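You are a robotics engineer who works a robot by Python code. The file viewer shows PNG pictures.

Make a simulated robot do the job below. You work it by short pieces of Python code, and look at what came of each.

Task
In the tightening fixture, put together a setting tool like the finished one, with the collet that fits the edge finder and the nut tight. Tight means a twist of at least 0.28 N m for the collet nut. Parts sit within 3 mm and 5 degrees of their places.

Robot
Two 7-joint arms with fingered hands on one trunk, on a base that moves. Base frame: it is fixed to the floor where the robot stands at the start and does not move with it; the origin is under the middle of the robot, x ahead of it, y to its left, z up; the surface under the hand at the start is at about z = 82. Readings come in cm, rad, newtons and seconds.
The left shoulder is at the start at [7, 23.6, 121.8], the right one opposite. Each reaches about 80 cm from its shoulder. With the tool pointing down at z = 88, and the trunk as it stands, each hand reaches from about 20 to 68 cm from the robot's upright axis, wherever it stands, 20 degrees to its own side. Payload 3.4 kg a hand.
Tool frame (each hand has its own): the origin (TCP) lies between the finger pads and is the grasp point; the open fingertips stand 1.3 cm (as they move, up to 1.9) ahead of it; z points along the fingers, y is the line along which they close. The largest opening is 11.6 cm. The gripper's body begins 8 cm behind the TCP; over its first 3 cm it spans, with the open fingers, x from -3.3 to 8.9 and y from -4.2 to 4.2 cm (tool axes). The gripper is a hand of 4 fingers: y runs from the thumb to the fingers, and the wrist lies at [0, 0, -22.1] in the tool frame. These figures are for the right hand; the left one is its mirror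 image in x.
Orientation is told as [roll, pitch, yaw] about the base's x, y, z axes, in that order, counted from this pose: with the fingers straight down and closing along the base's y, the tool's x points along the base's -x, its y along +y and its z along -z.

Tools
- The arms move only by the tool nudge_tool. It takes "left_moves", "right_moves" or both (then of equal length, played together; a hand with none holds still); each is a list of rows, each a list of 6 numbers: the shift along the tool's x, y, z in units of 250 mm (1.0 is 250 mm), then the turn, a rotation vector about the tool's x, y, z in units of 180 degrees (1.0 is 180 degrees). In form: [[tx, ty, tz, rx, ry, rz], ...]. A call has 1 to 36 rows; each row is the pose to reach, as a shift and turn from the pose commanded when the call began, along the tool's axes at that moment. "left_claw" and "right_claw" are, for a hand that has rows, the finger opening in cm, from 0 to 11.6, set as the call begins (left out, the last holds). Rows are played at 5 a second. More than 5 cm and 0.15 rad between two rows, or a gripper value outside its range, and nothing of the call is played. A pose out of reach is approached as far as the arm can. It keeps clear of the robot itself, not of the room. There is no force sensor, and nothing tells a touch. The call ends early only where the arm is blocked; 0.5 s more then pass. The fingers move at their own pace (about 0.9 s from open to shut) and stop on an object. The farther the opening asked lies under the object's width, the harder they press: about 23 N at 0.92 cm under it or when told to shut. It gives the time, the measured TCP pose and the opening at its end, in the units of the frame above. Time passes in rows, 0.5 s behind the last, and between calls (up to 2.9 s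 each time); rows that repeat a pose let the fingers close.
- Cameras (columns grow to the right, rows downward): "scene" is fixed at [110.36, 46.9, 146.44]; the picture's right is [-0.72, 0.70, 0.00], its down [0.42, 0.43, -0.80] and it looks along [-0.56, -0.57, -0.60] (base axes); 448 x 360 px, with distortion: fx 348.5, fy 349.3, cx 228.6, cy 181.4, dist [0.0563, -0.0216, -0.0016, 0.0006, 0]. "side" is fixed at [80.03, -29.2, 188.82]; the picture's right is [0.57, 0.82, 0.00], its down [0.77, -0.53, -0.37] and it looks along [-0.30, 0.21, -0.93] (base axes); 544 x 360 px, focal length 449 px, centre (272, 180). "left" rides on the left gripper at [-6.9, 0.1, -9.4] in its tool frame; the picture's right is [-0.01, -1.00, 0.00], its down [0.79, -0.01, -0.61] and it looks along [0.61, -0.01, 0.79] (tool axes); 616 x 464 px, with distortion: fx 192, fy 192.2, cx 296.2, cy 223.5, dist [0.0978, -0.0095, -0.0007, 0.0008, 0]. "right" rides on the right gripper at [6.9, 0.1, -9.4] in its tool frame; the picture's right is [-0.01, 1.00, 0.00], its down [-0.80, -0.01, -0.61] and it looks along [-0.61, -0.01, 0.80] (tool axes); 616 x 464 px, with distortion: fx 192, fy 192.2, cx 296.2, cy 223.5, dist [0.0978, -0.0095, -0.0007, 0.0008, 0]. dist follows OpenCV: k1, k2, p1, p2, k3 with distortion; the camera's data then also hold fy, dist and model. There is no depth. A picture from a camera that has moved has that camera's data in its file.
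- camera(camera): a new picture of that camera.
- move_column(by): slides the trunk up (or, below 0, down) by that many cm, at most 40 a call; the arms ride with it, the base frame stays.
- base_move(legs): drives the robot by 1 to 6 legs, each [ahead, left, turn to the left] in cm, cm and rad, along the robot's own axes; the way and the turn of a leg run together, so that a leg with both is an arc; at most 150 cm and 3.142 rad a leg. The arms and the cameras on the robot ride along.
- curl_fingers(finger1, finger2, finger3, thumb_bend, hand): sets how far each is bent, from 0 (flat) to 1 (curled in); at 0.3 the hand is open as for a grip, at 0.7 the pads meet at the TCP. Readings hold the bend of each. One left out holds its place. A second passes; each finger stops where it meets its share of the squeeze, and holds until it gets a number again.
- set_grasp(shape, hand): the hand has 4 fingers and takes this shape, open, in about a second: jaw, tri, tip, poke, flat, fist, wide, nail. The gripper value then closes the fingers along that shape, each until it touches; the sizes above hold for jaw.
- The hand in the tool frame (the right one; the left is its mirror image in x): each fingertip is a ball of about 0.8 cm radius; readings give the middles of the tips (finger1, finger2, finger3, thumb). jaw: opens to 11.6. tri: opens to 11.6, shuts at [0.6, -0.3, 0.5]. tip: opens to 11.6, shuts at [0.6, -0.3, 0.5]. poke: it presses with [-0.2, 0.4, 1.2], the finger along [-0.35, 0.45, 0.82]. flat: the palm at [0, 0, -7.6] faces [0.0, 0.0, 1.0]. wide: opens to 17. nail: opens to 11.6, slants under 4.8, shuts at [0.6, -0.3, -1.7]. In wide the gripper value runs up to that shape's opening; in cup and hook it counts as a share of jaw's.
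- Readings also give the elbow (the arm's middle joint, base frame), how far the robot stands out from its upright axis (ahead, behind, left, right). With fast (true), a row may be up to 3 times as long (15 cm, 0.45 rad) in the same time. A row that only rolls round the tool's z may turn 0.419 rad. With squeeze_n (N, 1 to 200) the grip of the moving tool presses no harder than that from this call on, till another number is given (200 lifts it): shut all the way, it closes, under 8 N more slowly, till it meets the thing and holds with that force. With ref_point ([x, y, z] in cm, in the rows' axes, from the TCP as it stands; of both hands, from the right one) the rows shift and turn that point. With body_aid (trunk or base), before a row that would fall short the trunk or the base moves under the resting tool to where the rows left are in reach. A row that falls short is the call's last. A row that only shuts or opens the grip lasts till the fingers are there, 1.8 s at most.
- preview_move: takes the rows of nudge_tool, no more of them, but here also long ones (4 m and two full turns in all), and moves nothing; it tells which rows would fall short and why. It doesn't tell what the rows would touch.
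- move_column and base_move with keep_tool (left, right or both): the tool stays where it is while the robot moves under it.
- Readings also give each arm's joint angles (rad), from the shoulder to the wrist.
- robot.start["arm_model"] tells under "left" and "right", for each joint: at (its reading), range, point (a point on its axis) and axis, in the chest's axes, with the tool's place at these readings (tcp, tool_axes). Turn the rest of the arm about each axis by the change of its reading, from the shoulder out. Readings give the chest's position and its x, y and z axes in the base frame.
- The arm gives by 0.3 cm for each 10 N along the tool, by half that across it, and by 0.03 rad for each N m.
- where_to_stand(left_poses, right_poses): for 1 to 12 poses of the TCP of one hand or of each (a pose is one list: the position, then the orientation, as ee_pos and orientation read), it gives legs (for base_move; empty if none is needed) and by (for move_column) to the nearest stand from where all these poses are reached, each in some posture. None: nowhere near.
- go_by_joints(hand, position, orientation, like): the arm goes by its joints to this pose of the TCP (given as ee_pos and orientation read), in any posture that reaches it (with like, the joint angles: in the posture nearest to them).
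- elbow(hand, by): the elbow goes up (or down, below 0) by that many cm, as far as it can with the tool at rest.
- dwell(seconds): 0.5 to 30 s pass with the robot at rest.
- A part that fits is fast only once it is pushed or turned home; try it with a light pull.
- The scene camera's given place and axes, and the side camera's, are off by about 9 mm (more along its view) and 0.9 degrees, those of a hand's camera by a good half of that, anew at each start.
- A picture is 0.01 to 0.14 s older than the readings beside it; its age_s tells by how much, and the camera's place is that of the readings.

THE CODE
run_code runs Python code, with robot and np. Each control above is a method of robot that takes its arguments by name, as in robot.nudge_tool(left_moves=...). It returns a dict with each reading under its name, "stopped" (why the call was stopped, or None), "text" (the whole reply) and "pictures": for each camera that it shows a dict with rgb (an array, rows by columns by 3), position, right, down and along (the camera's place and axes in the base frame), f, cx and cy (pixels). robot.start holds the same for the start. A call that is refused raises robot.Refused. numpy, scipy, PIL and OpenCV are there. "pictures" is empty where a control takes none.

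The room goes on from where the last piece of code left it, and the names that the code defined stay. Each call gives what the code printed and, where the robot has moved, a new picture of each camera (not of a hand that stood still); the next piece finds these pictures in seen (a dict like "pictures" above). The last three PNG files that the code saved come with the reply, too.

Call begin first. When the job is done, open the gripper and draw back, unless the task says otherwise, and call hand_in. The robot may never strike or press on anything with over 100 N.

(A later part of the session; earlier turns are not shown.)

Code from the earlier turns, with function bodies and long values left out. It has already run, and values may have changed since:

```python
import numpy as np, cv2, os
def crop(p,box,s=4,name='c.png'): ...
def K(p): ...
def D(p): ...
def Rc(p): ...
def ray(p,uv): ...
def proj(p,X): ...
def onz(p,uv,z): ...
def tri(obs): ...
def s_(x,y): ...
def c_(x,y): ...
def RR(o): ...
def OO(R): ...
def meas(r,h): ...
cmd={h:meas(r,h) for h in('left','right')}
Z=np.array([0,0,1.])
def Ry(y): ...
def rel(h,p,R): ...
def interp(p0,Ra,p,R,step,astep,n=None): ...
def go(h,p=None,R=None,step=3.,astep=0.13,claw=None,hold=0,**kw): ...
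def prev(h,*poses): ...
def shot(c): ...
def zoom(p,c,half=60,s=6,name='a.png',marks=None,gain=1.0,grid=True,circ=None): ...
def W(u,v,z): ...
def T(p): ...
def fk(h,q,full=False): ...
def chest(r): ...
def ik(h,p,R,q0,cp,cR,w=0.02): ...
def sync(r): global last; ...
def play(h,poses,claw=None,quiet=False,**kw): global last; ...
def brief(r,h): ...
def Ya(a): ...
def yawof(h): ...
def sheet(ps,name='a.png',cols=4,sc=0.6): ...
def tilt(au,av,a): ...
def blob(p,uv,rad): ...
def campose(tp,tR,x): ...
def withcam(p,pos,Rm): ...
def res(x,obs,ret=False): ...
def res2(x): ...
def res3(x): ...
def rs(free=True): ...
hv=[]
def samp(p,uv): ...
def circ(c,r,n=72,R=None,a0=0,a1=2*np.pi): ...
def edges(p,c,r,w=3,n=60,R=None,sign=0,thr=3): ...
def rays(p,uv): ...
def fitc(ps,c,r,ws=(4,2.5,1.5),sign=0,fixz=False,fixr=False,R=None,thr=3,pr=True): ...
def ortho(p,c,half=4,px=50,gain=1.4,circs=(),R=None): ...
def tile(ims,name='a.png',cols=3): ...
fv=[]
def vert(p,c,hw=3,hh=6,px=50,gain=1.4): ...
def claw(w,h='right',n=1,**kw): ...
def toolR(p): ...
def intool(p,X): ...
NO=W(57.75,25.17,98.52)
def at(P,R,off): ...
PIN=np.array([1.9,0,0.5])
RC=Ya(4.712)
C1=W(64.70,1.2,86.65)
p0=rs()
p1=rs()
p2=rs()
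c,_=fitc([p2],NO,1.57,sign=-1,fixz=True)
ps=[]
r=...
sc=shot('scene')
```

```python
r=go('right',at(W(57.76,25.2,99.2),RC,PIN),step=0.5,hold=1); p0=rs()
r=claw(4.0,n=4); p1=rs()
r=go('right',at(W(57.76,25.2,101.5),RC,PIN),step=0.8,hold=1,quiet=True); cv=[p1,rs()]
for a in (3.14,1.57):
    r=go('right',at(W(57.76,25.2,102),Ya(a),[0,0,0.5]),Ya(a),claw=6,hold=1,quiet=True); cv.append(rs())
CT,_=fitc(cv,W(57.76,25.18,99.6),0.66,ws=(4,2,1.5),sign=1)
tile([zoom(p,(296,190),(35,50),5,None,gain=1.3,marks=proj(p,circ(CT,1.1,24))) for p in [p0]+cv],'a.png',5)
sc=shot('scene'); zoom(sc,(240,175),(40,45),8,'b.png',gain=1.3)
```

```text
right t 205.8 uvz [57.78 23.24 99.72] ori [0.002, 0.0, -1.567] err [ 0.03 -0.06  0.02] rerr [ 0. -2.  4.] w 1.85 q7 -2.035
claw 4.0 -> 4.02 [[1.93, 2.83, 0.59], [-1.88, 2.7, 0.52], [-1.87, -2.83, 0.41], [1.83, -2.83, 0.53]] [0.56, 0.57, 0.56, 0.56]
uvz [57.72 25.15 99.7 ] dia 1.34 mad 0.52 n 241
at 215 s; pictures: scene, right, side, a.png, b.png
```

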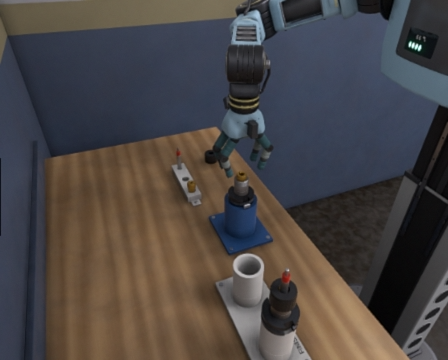

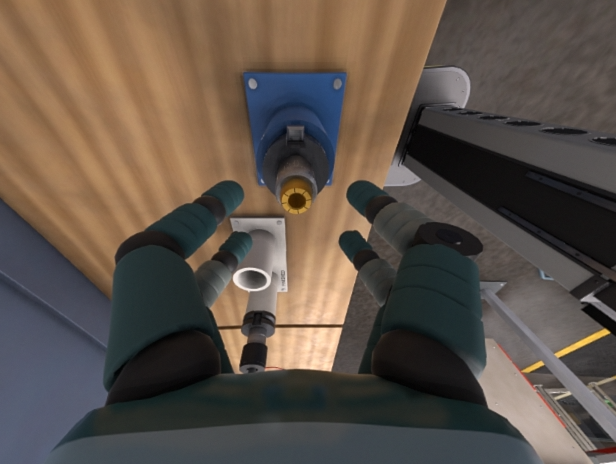

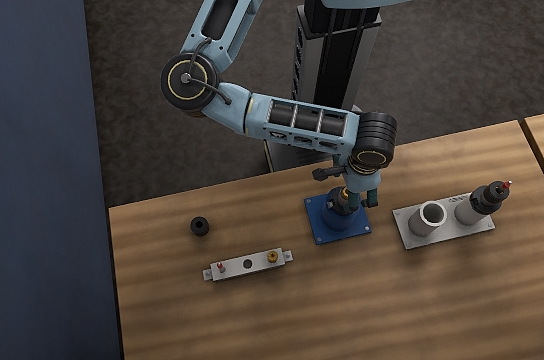

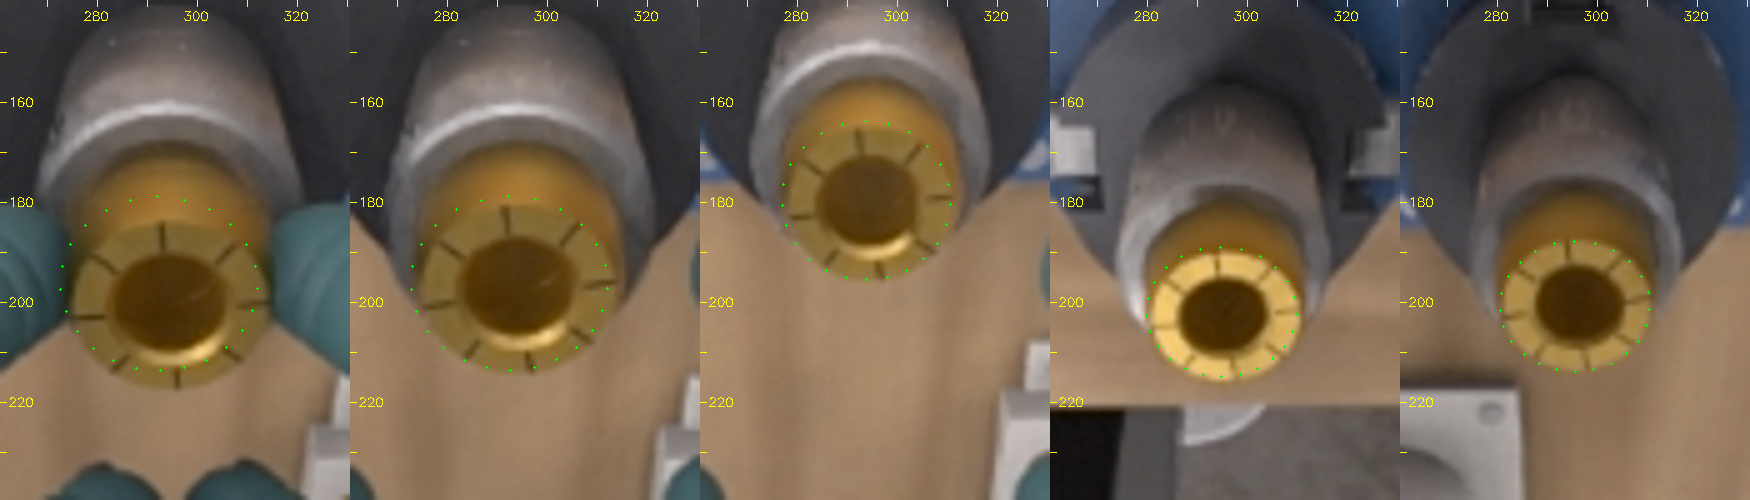

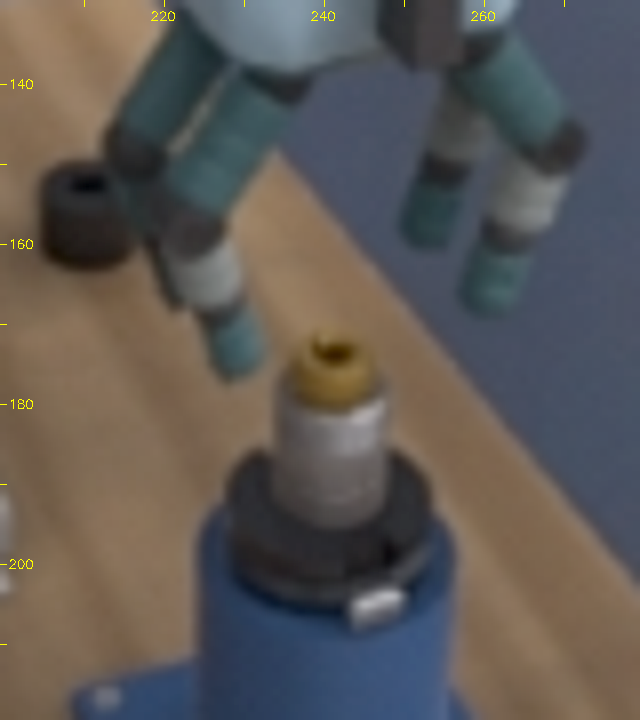

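```python
RE=Ya(1.571)
EF=W(64.68,-4.85,91.1)
r=go('right',W(60,10,106),Ya(1.571),claw=3.4,quiet=True)
ev=[]
r=go('right',at(EF+Z*6,Ya(0),PIN),Ya(0),quiet=True)
for a in (0,3.14,1.571):
    r=go('right',at(EF+Z*1.8,Ya(a),PIN),Ya(a),hold=2,quiet=False); ev.append(rs())
ET,_=fitc(ev,EF,0.28,ws=(4,2,1.5))
tile([zoom(p,proj(p,EF-Z*2)[0],(25,45),9,None,gain=1.2,marks=np.r_[proj(p,circ(ET,0.3,12)),proj(p,circ(ET-Z*1.2,0.6,16)),proj(p,circ(ET-Z*7.1,0.6,16))]) for p in ev],'a.png',3)
```

```text
right t 221.4 uvz [66.56 -5.04 93.45] ori [0.005, 0.0, 0.001] err [-0.02 -0.19  0.05] rerr [5. 0. 1.] w 3.42 q7 1.663
right t 227.3 uvz [62.87 -4.92 93.49] ori [0.004, -0.001, 3.144] err [ 0.09 -0.07  0.09] rerr [-4.  1.  4.] w 3.42 q7 -1.382
right t 230.5 uvz [64.73 -2.92 93.28] ori [0.004, -0.001, 1.57] err [ 0.05  0.03 -0.12] rerr [ 1.  4. -1.] w 3.42 q7 0.209
uvz [64.66 -4.89 91.37] dia 0.53 mad 0.31 n 182
at 230 s; pictures: scene, right, side, a.png
```

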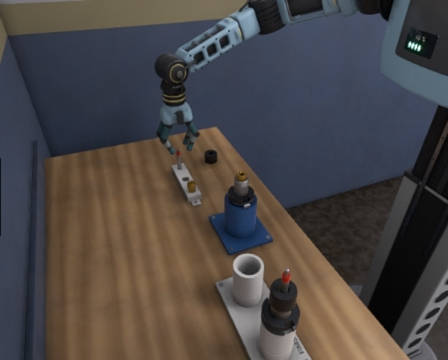

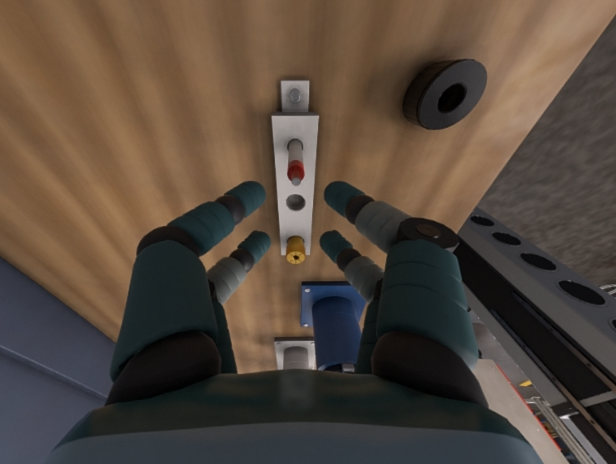

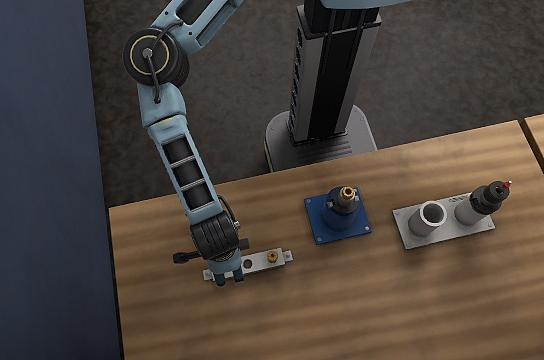

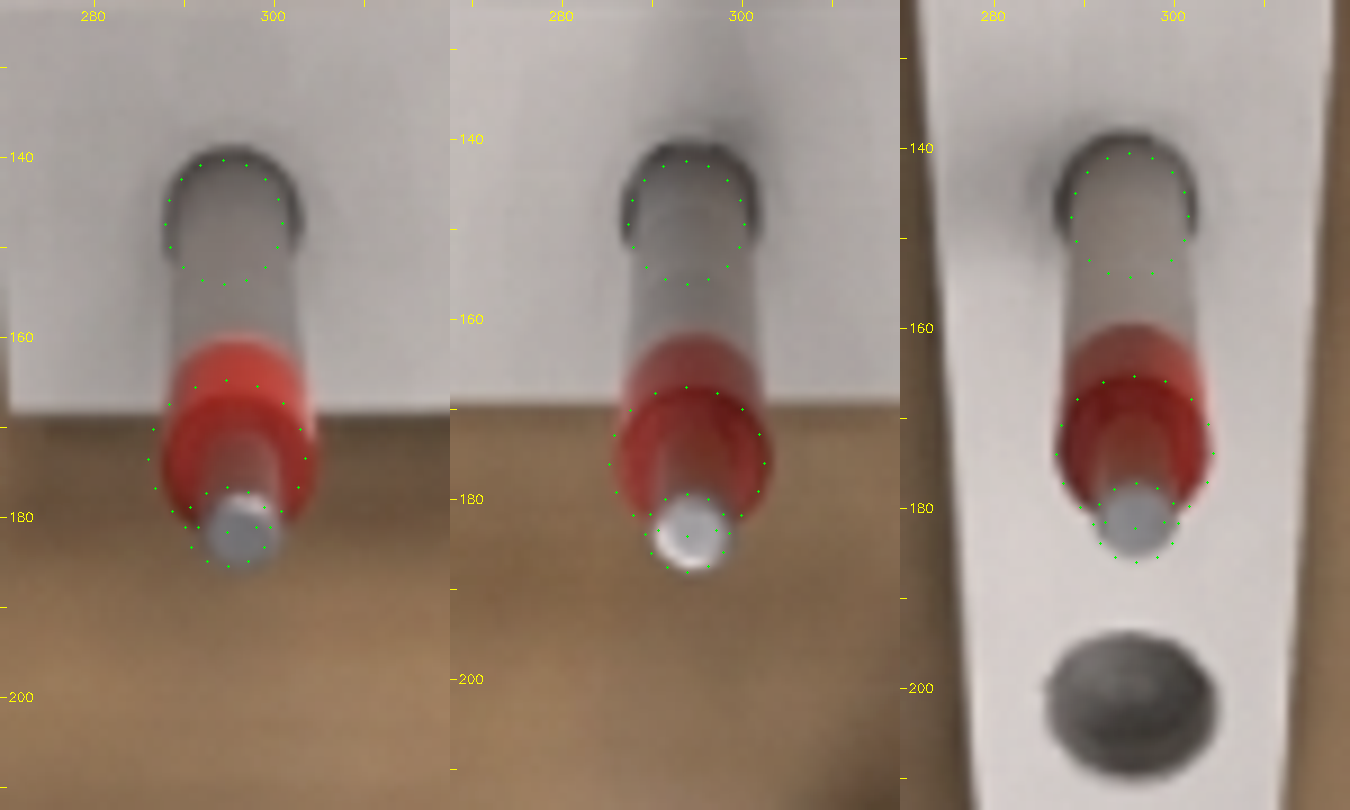

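```python
r=go('right',at(W(64.65,-4.87,87.8),RE,PIN),step=0.8,hold=2); p0=rs()
c,_=fitc([p0],W(64.66,-4.87,91.3),0.28,ws=(3,1.5),fixz=True); print(intool(p0,c))
r=claw(0.3,n=5,squeeze_n=10); p1=rs()
r=go('right',cmd['right'][0]+Z*1.0,step=0.3,hold=1); p2=rs(); print(r['right_fingertips'])
tile([zoom(p,(296,200),(35,55),7,None,gain=1.3) for p in (p0,p1,p2)],'a.png',3)
```

```text
right t 232.5 uvz [64.75 -3.   88.32] ori [0.006, -0.001, 1.57] err [ 0.1  -0.03  0.02] rerr [ 1.  6. -1.] w 3.42 q7 0.154
uvz [64.61 -4.76 91.3 ] dia 0.62 mad 0.45 n 62
[ 1.77  0.11 -3.  ]
claw 0.3 -> 0.72 [[1.85, 1.32, 0.44], [-1.86, 0.6, 0.23], [-1.95, -0.61, 0.18], [1.88, -0.99, 0.44]] [0.67, 0.72, 0.71, 0.68]
right t 235.8 uvz [64.59 -2.97 89.34] ori [0.004, -0.001, 1.57] err [-0.06  0.    0.04] rerr [ 1.  4. -1.] w 0.66 q7 0.171
[[1.85, 1.32, 0.44], [-1.86, 0.6, 0.23], [-1.95, -0.61, 0.18], [1.88, -0.99, 0.44]]
at 236 s; pictures: scene, right, side, a.png
```

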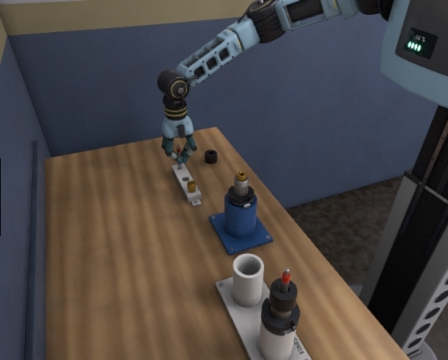

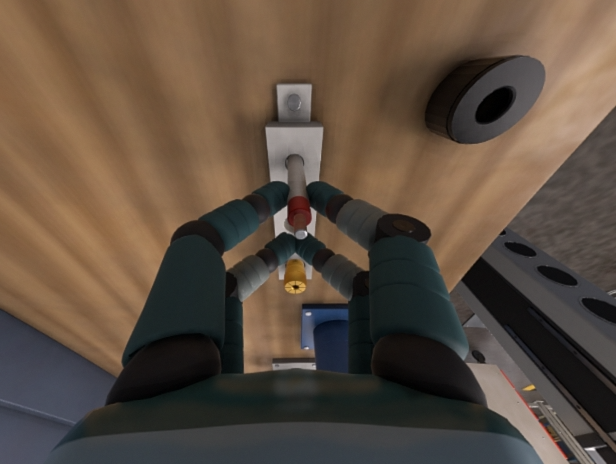

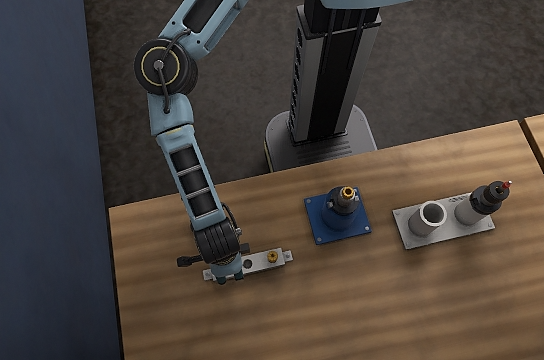

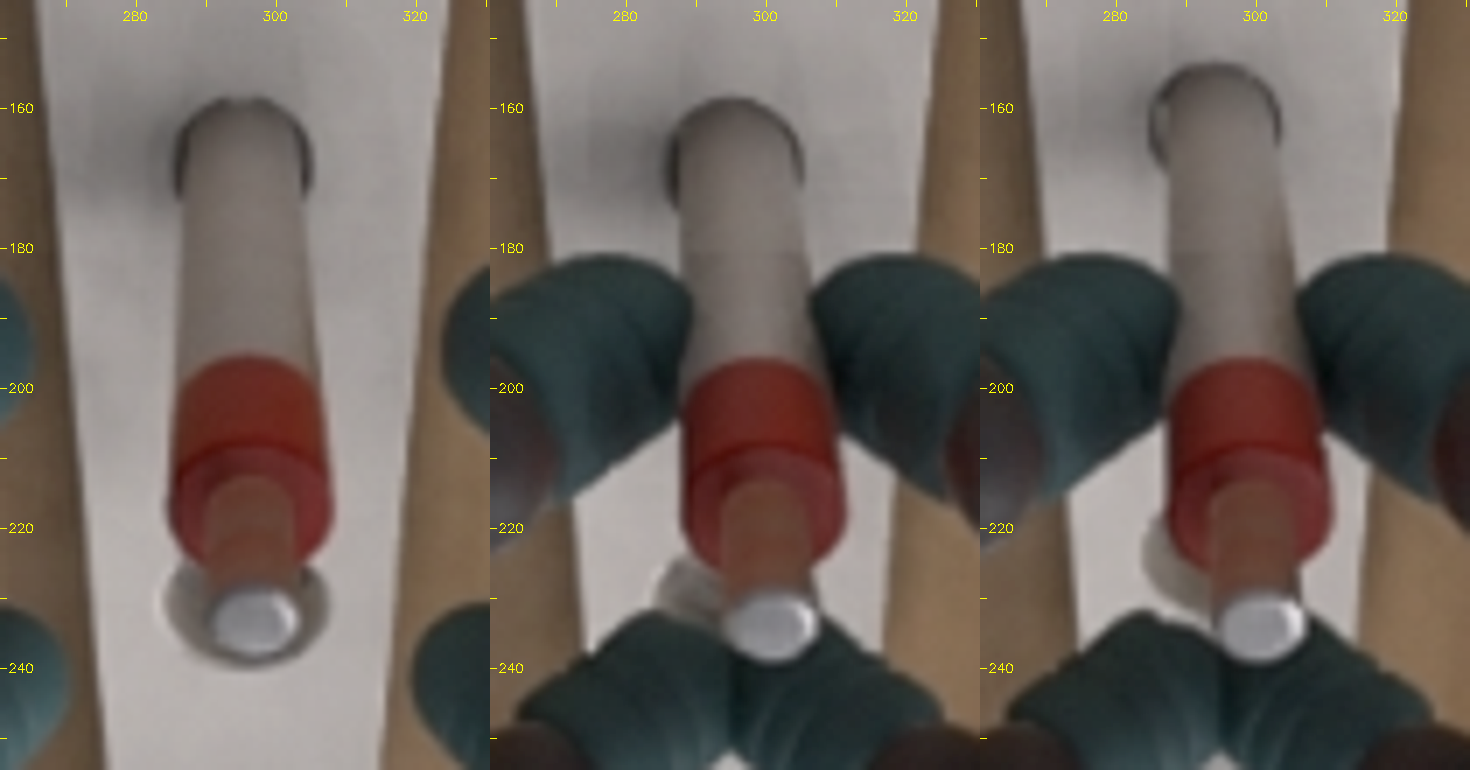

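```python
r=go('right',cmd['right'][0]+Z*2.5,step=0.4,hold=1,quiet=True); p3=rs()
r=go('right',at(W(64.65,-4.87,108),RE,PIN),step=1.5,quiet=True)
r=go('right',at(W(57.75,17,108),RE,PIN),step=1.5,hold=2); p4=rs()
r=go('right',at(W(57.75,25.17,107.5),RE,PIN),step=1.0,hold=2); p5=rs()
tile([zoom(p,(296,195),(30,55),8,None,gain=1.3) for p in (p3,p4,p5)],'a.png',3)
sc=shot('scene'); zoom(sc,(240,160),(40,45),8,'b.png',gain=1.3)
```

```text
right t 244.4 uvz [ 57.63  18.92 108.52] ori [0.004, 0.001, 1.57] err [-0.12  0.02  0.02] rerr [-1.  4. -1.] w 0.56 q7 1.0
right t 247.5 uvz [ 57.94  27.12 107.95] ori [0.004, -0.001, 1.57] err [ 0.19  0.05 -0.05] rerr [ 1.  4. -1.] w 0.55 q7 1.18
at 248 s; pictures: scene, right, side, a.png, b.png
```

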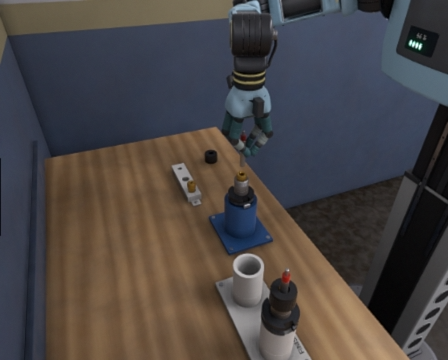

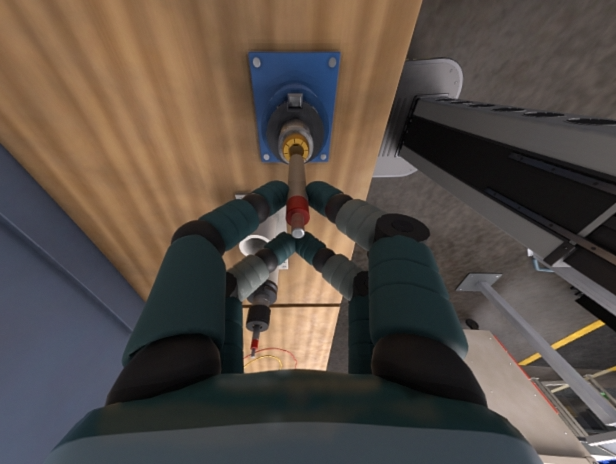

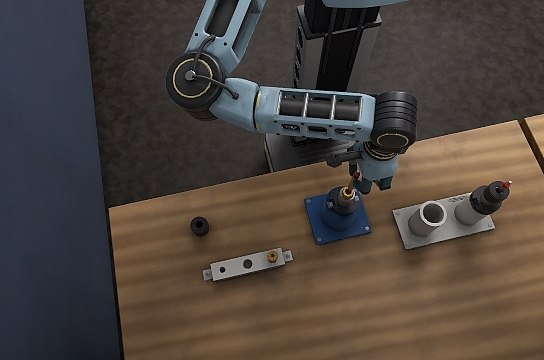

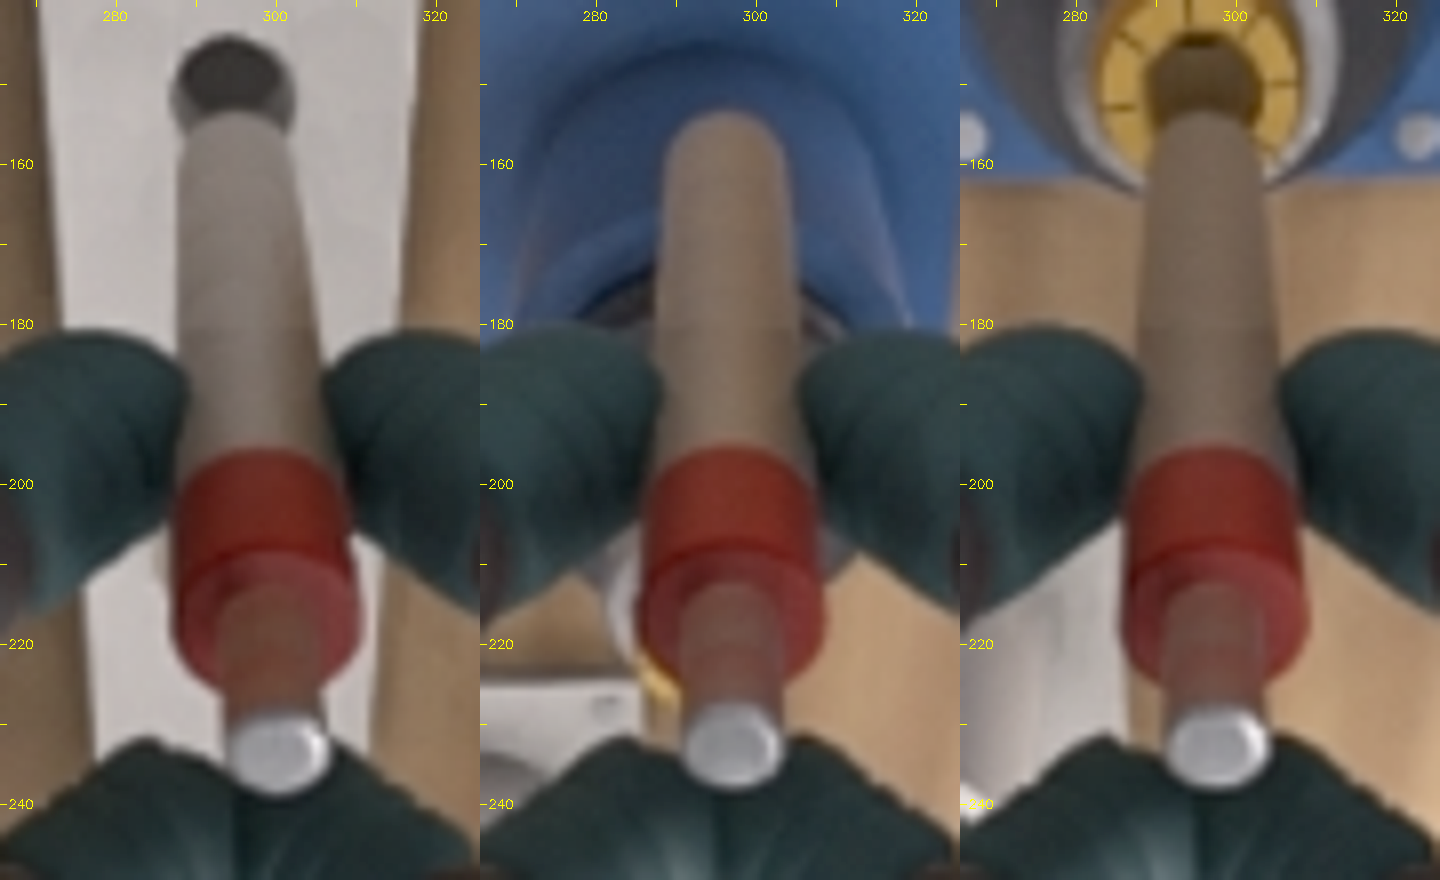

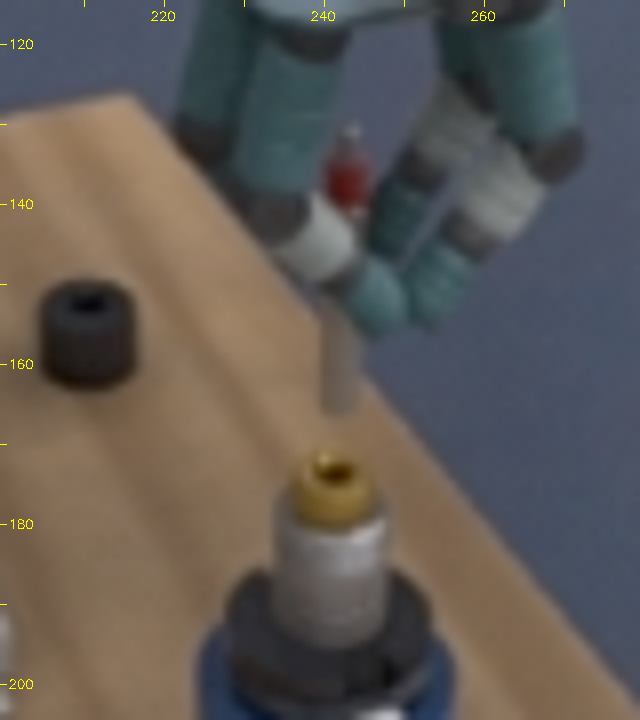

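```python
CT=W(57.74,25.16,99.66)
def adj(p,X,uv):
    q=dict(p); o,d=ray(p,uv); q['position']=X-d*np.linalg.norm(X-o); return q
scq=adj(sc,CT,(241.3,173.2))
B,e=tri([(p5,(296.0,160.2)),(scq,(241.8,165.0))]); print('bottom',T(B),e,intool(p5,B))
Tp,e=tri([(p5,(297.5,233.0)),(scq,(243.6,130.8))]); print('top',T(Tp),e,intool(p5,Tp))
for zt in (4.6,5.0,5.4,5.8): print(zt,intool(p5,onz(p5,(296.0,160.2),p5['tp'][2]-zt)))
c,_=fitc([p5],CT,1.1,ws=(2,1.5),fixz=True,sign=-1); print(intool(p5,c))
c,_=fitc([p5],CT,0.66,ws=(2,1.5),fixz=True,sign=1); print(intool(p5,c))
r=go('right',at(W(57.75,25.17,105.3),RE,PIN),step=0.5,hold=2); p6=rs()
c,_=fitc([p6],CT,1.1,ws=(2,1.5),fixz=True,sign=-1); print(intool(p6,c))
zoom(p6,(296,165),(35,35),12,'a.png',gain=1.3,marks=proj(p6,circ(c,1.1,24)))
sc=shot('scene'); zoom(sc,(240,160),(30,35),12,'b.png',gain=1.3)
```

```text
bottom [ 57.71  25.23 101.96] [0.01 0.01] [1.89 0.14 6.01]
top [ 57.68  25.47 110.73] [0.05 0.05] [ 1.65  0.19 -2.75]
4.6 [2.39 0.12 4.6 ]
5.0 [2.25 0.12 5.  ]
5.4 [2.11 0.13 5.4 ]
5.8 [1.97 0.13 5.8 ]
uvz [57.75 25.25 99.66] dia 2.15 mad 0.09 n 42
[1.87 0.1  8.32]
uvz [57.71 25.27 99.66] dia 1.37 mad 0.08 n 47
[1.84 0.14 8.32]
right t 249.0 uvz [ 57.72  27.15 105.78] ori [0.006, -0.001, 1.57] err [-0.03  0.08 -0.02] rerr [ 1.  6. -1.] w 0.55 q7 1.169
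uvz [57.71 25.25 99.66] dia 2.34 mad 0.24 n 34
[1.86 0.05 6.14]
at 249 s; pictures: scene, right, side, a.png, b.png
```

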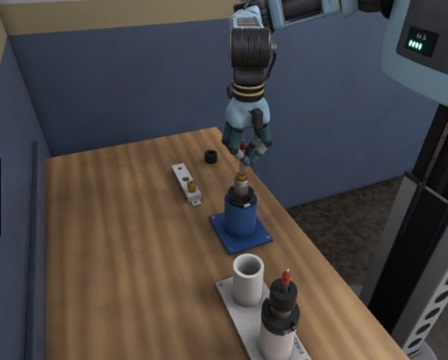

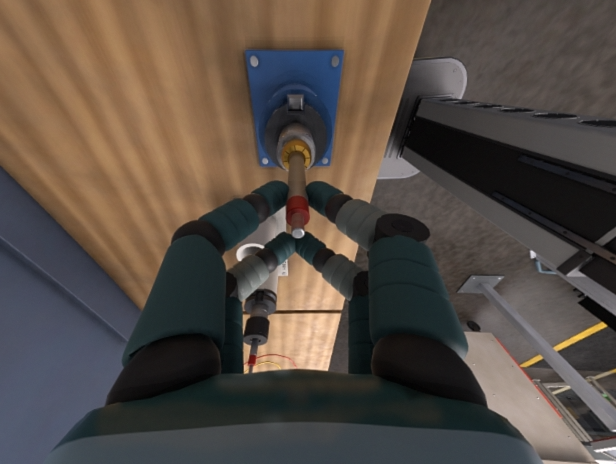

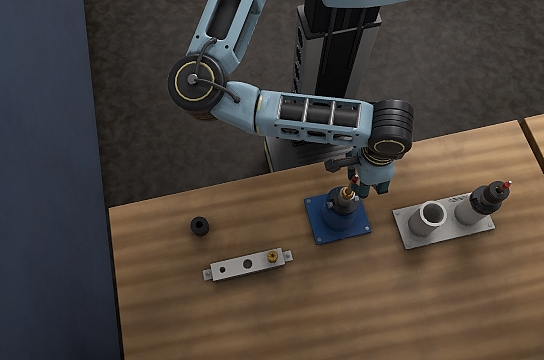

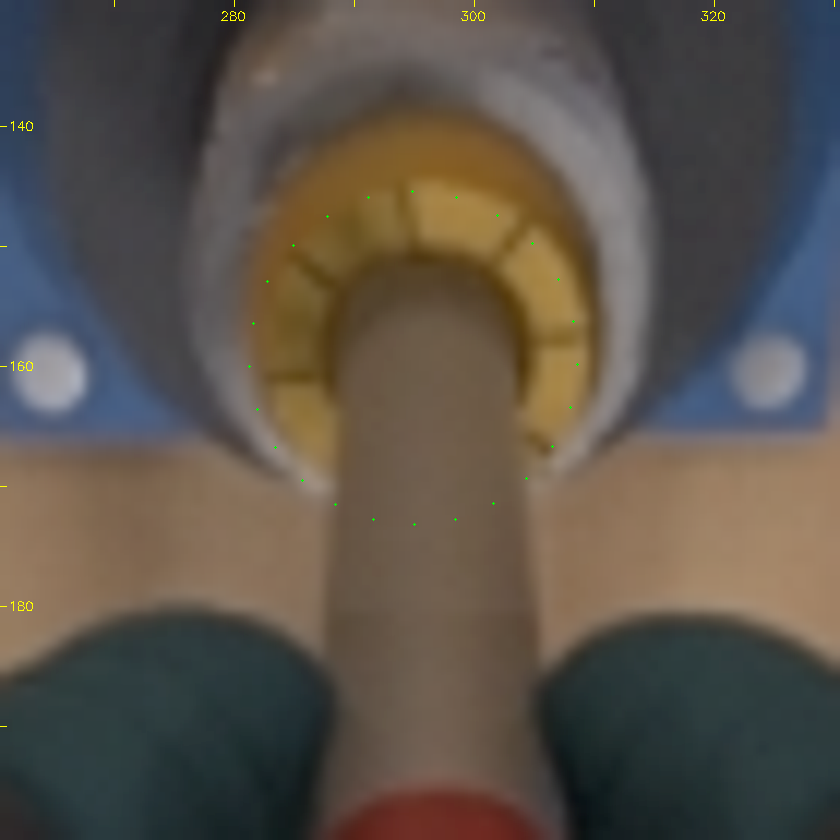

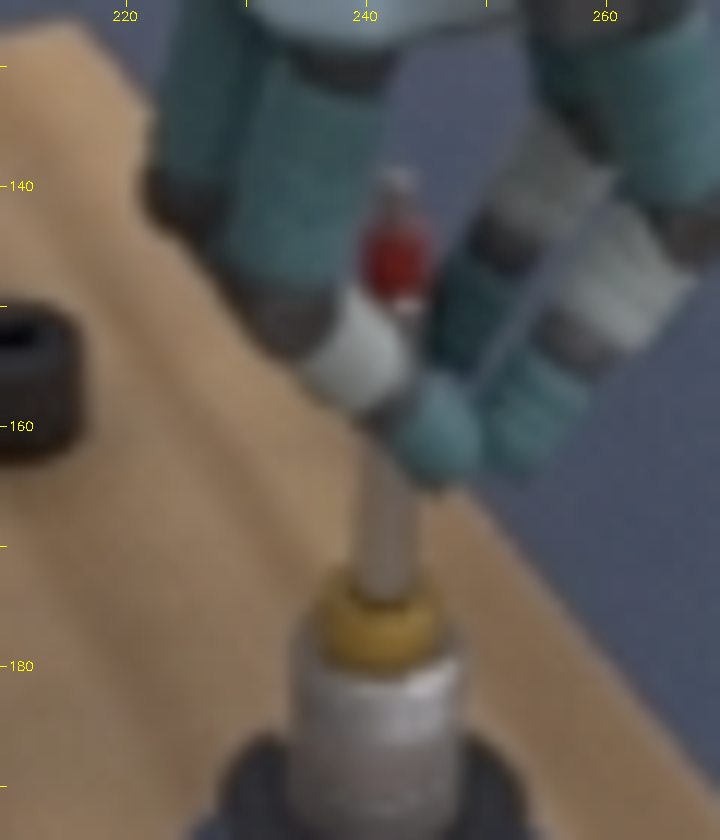

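```python
def redpos(p):
    a=np.asarray(p['rgb']).astype(float)[170:260,270:325]
    m=(a[...,0]>1.9*a[...,1])&(a[...,0]>40)&(a[...,1]<1.6*a[...,2]+5); ys,xs=np.nonzero(m); return round(xs.mean()+270,2),round(ys.mean()+170,2),len(xs)
print(redpos(p5),redpos(p6))
ps=[];r0=redpos(p6)
for z in (104.9,104.4,103.7,103.0):
    r=go('right',at(W(57.75,25.15,z),RE,PIN),step=0.25,hold=1); p=rs(); ps.append(p); rp=redpos(p); print(rp)
    if abs(rp[1]-r0[1])>2.5 or abs(rp[0]-r0[0])>3: break
tile([zoom(p,(296,190),(30,55),6,None,gain=1.3) for p in ps],'a.png',4)
```

```text
(np.float64(297.34), np.float64(208.3), 461) (np.float64(297.31), np.float64(208.17), 458)
right t 249.8 uvz [ 57.74  27.11 105.3 ] ori [0.004, -0.001, 1.57] err [-0.01  0.06 -0.1 ] rerr [ 1.  4. -1.] w 0.55 q7 1.169
(np.float64(297.43), np.float64(208.72), 483)
right t 250.6 uvz [ 57.74  27.11 104.88] ori [0.004, -0.001, 1.57] err [-0.01  0.06 -0.02] rerr [ 1.  4. -1.] w 0.55 q7 1.168
(np.float64(297.33), np.float64(208.84), 483)
right t 251.6 uvz [ 57.8   27.13 104.22] ori [0.006, 0.001, 1.57] err [0.05 0.08 0.02] rerr [-1.  6. -1.] w 0.55 q7 1.164
(np.float64(297.3), np.float64(208.92), 494)
right t 252.6 uvz [ 57.58  27.1  103.55] ori [0.004, -0.001, 1.57] err [-0.17  0.05  0.05] rerr [ 1.  4. -1.] w 0.55 q7 1.162
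(np.float64(297.46), np.float64(208.52), 487)
at 253 s; pictures: scene, right, side, a.png
```

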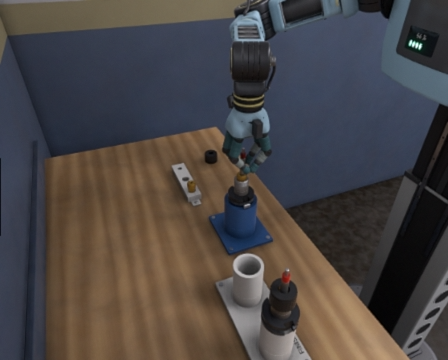

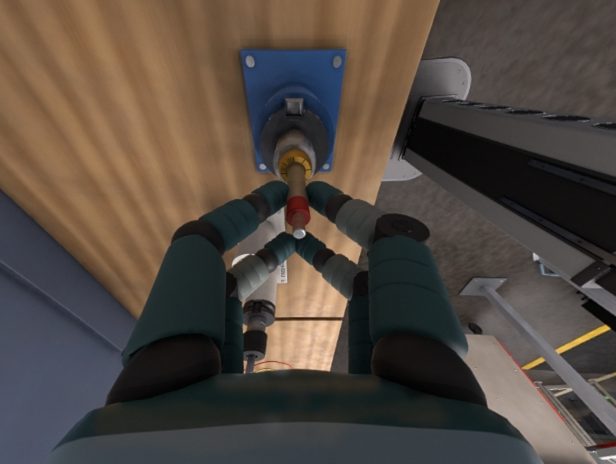

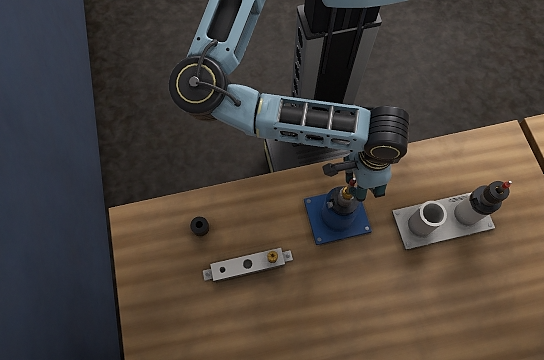

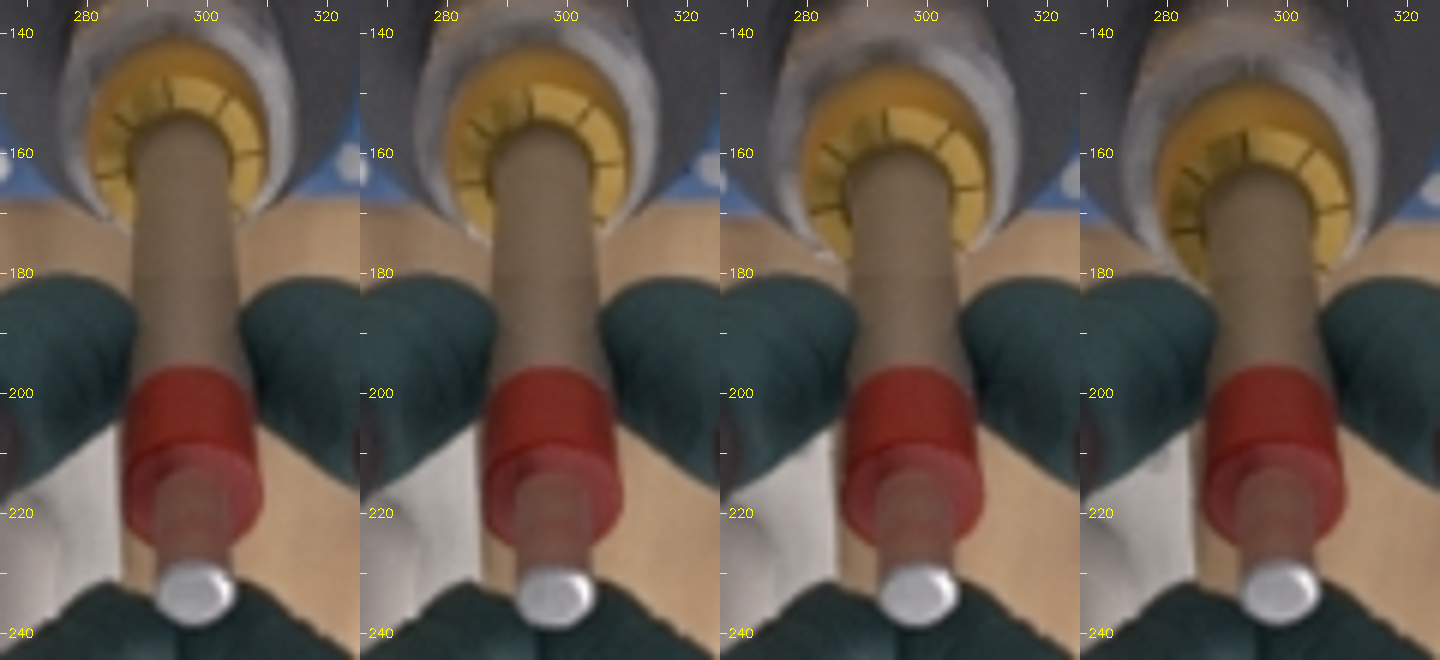

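```python
ps=[]
for z in (102.2,101.6,101.3,101.05,100.85):
    r=go('right',at(W(57.76,25.13,z),RE,PIN),step=0.25,hold=1); p=rs(False); ps.append(p); rp=redpos(p); print(rp,T(p['tp']))
    if abs(rp[1]-r0[1])>2.0 or abs(rp[0]-r0[0])>3 or p['tp'][2]-cmd['right'][0][2]>0.25: break
tile([zoom(p,(296,190),(28,55),5,None,gain=1.3) for p in ps],'a.png',5)
```

```text
right t 253.7 uvz [ 57.75  27.08 102.74] ori [0.004, -0.001, 1.57] err [-0.01  0.05  0.04] rerr [ 1.  4. -1.] w 0.55 q7 1.157
(np.float64(297.24), np.float64(208.98), 490) [ 57.78  27.06 102.72]
right t 254.7 uvz [ 57.73  26.93 102.09] ori [0.006, 0.001, 1.57] err [-0.03 -0.1  -0.01] rerr [-1.  6. -1.] w 0.55 q7 1.15
(np.float64(297.17), np.float64(208.52), 478) [ 57.74  26.95 102.06]
right t 255.4 uvz [ 57.74  27.05 101.92] ori [0.004, -0.001, 1.57] err [-0.02  0.02  0.12] rerr [ 1.  4. -1.] w 0.55 q7 1.152
(np.float64(297.18), np.float64(208.58), 490) [ 57.81  27.   101.85]
right t 256.1 uvz [ 57.78  27.11 101.74] ori [0.004, 0.001, 1.57] err [0.02 0.08 0.19] rerr [-1.  4. -1.] w 0.55 q7 1.148
(np.float64(297.18), np.float64(209.34), 508) [ 57.75  27.02 101.73]
right t 256.7 uvz [ 57.74  27.07 101.67] ori [0.003, 0.003, 1.57] err [-0.02  0.04  0.32] rerr [-3.  3. -1.] w 0.56 q7 1.15
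(np.float64(297.36), np.float64(210.08), 500) [ 57.78  27.07 101.57]
at 257 s; pictures: scene, right, side, a.png
```

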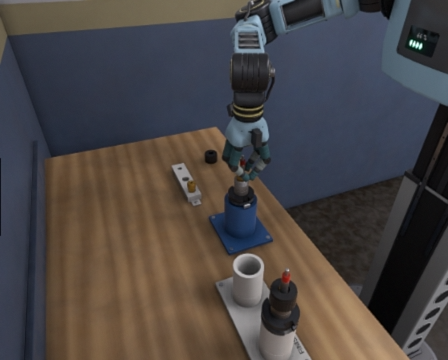

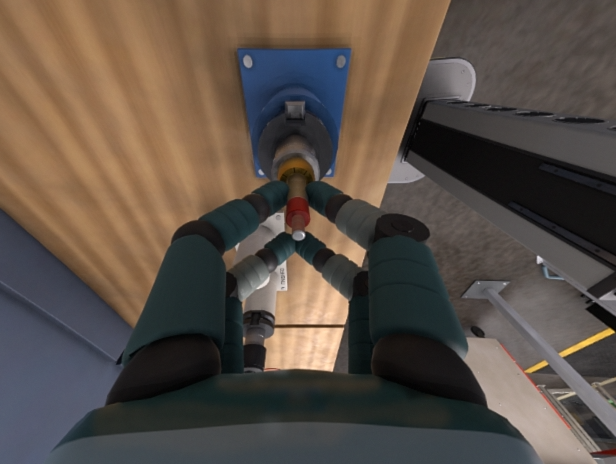

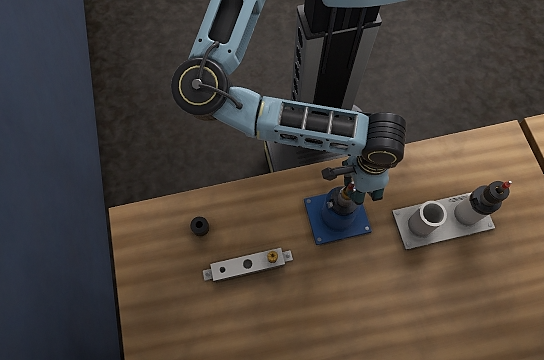

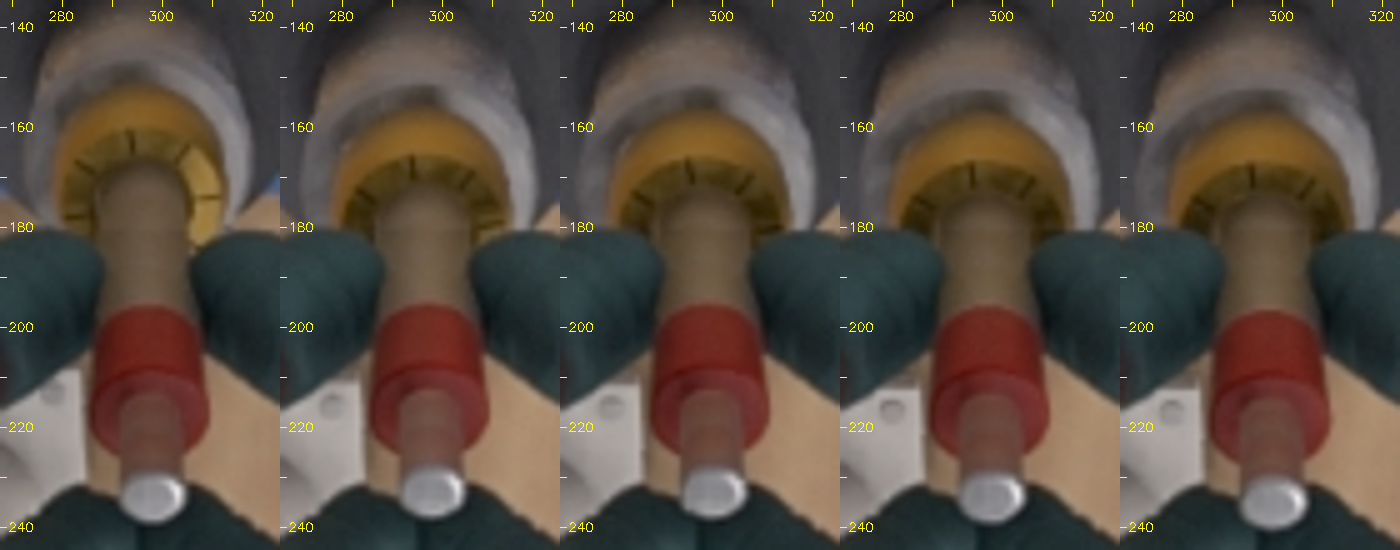

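```python
r=go('right',at(W(57.76,25.13,101.25),RE,PIN),step=0.25,quiet=True)
r=claw(4.0,n=4)
r=go('right',at(W(57.76,25.13,107),RE,PIN),step=0.8,hold=1,quiet=True); e2=[rs()]
for a in (3.14,0.2):
    r=go('right',W(57.75,25.15,107.5),Ya(a),hold=1,quiet=True); e2.append(rs())
ET2,_=fitc(e2,W(57.75,25.17,104.7),0.28,ws=(4,2,1.5))
print('finished');fitc(fv[:3]+hv[2:3]+hv[4:],W(64.7,56.1,104.75),0.28,ws=(3,2,1.5))
fitc(fv[:3]+hv[2:3],W(64.7,56.1,100.1),2.05,ws=(3,2,1.5))
fitc(fv[:3]+hv[2:3],W(64.7,56.1,100.1),0.87,ws=(2,1.5),sign=1)
tile([zoom(p,proj(p,ET2-Z*3)[0],(30,45),7,None,gain=1.2,marks=np.r_[proj(p,circ(ET2,0.3,12)),proj(p,circ(CT,1.1,16))]) for p in e2],'a.png',3)
```

```text
claw 4.0 -> 3.94 [[1.97, 2.92, 0.48], [-1.88, 2.81, 0.49], [-1.92, -2.75, 0.51], [1.84, -2.7, 0.52]] [0.56, 0.56, 0.56, 0.56]
uvz [ 57.67  25.16 104.77] dia 0.51 mad 0.17 n 182
finished
uvz [ 64.7   56.21 104.65] dia 0.53 mad 0.26 n 362
uvz [ 64.77  56.19 100.12] dia 4.13 mad 0.28 n 236
uvz [ 64.72  56.15 100.21] dia 1.84 mad 0.36 n 226
at 270 s; pictures: scene, right, side, a.png
```

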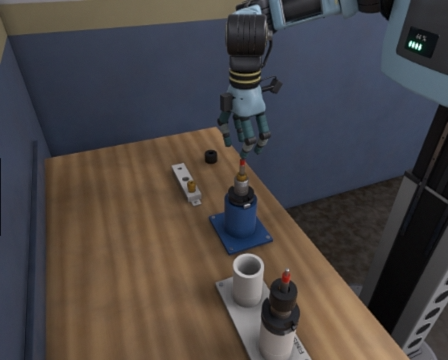

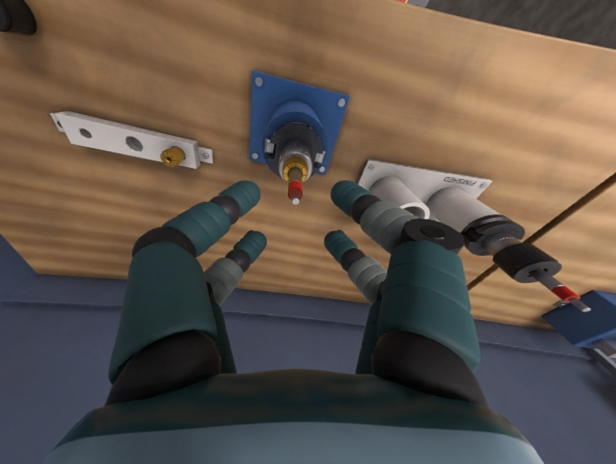

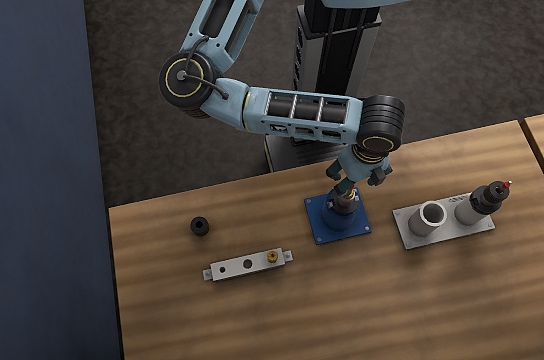

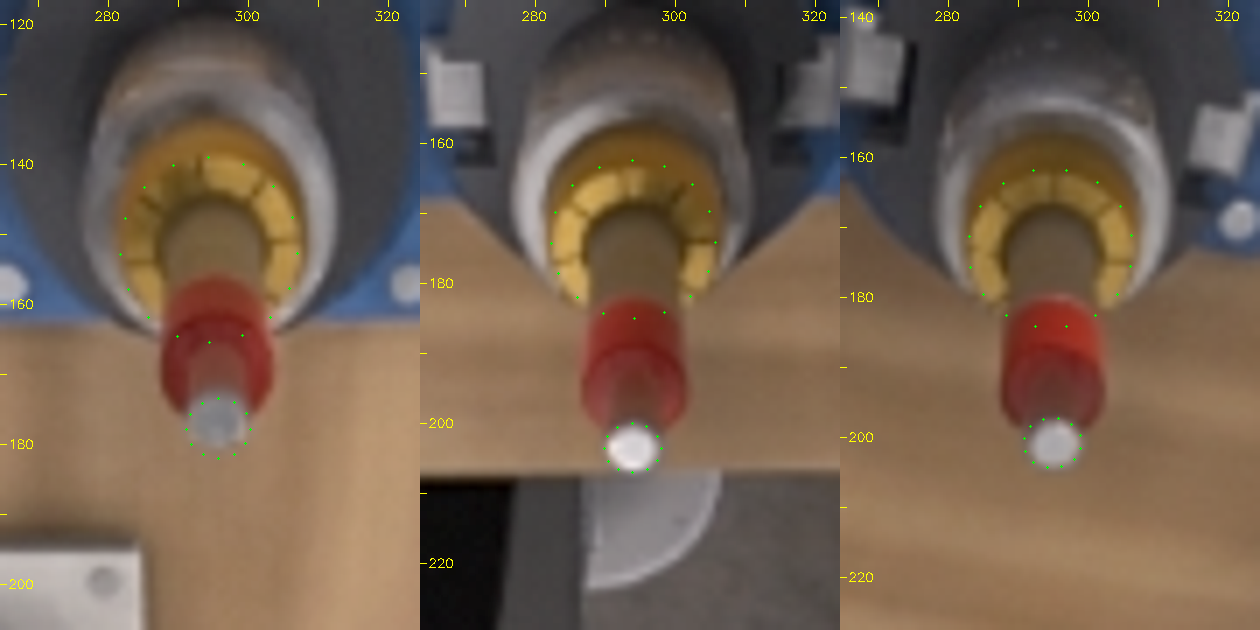

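```python
NC=W(53.03,-8.2,84.78)
r=go('right',W(56,12,108),Ya(1.2),claw=5.0,quiet=True)
r=go('right',NC+Z*12,Ya(3.14),quiet=True)
r=go('right',NC+Z*2.5,step=1.5,hold=2); p0=rs()
c,_=fitc([p0],NC,0.87,ws=(3,1.5),sign=1,fixz=True); print(intool(p0,c))
r=go('right',W(53.03,-8.2,83.95),step=0.7,hold=2); p1=rs()
c,_=fitc([p1],NC,0.87,ws=(3,1.5),sign=1,fixz=True); print(intool(p1,c))
tile([zoom(p,(296,210),(80,60),4,None,gain=1.6) for p in (p0,p1)],'a.png',2)
```

```text
right t 278.0 uvz [53.12 -8.25 87.39] ori [-0.005, -0.002, 3.136] err [ 0.09 -0.05  0.11] rerr [ 5.  2. -4.] w 4.94 q7 -1.393
uvz [52.95 -8.25 84.78] dia 1.81 mad 0.11 n 62
[-0.09  0.04  2.58]
right t 279.5 uvz [53.11 -8.02 83.86] ori [-0.005, -0.002, 3.136] err [ 0.08  0.18 -0.09] rerr [ 5.  2. -4.] w 4.94 q7 -1.419
uvz [52.92 -8.27 84.78] dia 1.84 mad 0.10 n 62
[-0.16  0.14 -0.86]
at 280 s; pictures: scene, right, side, a.png
```

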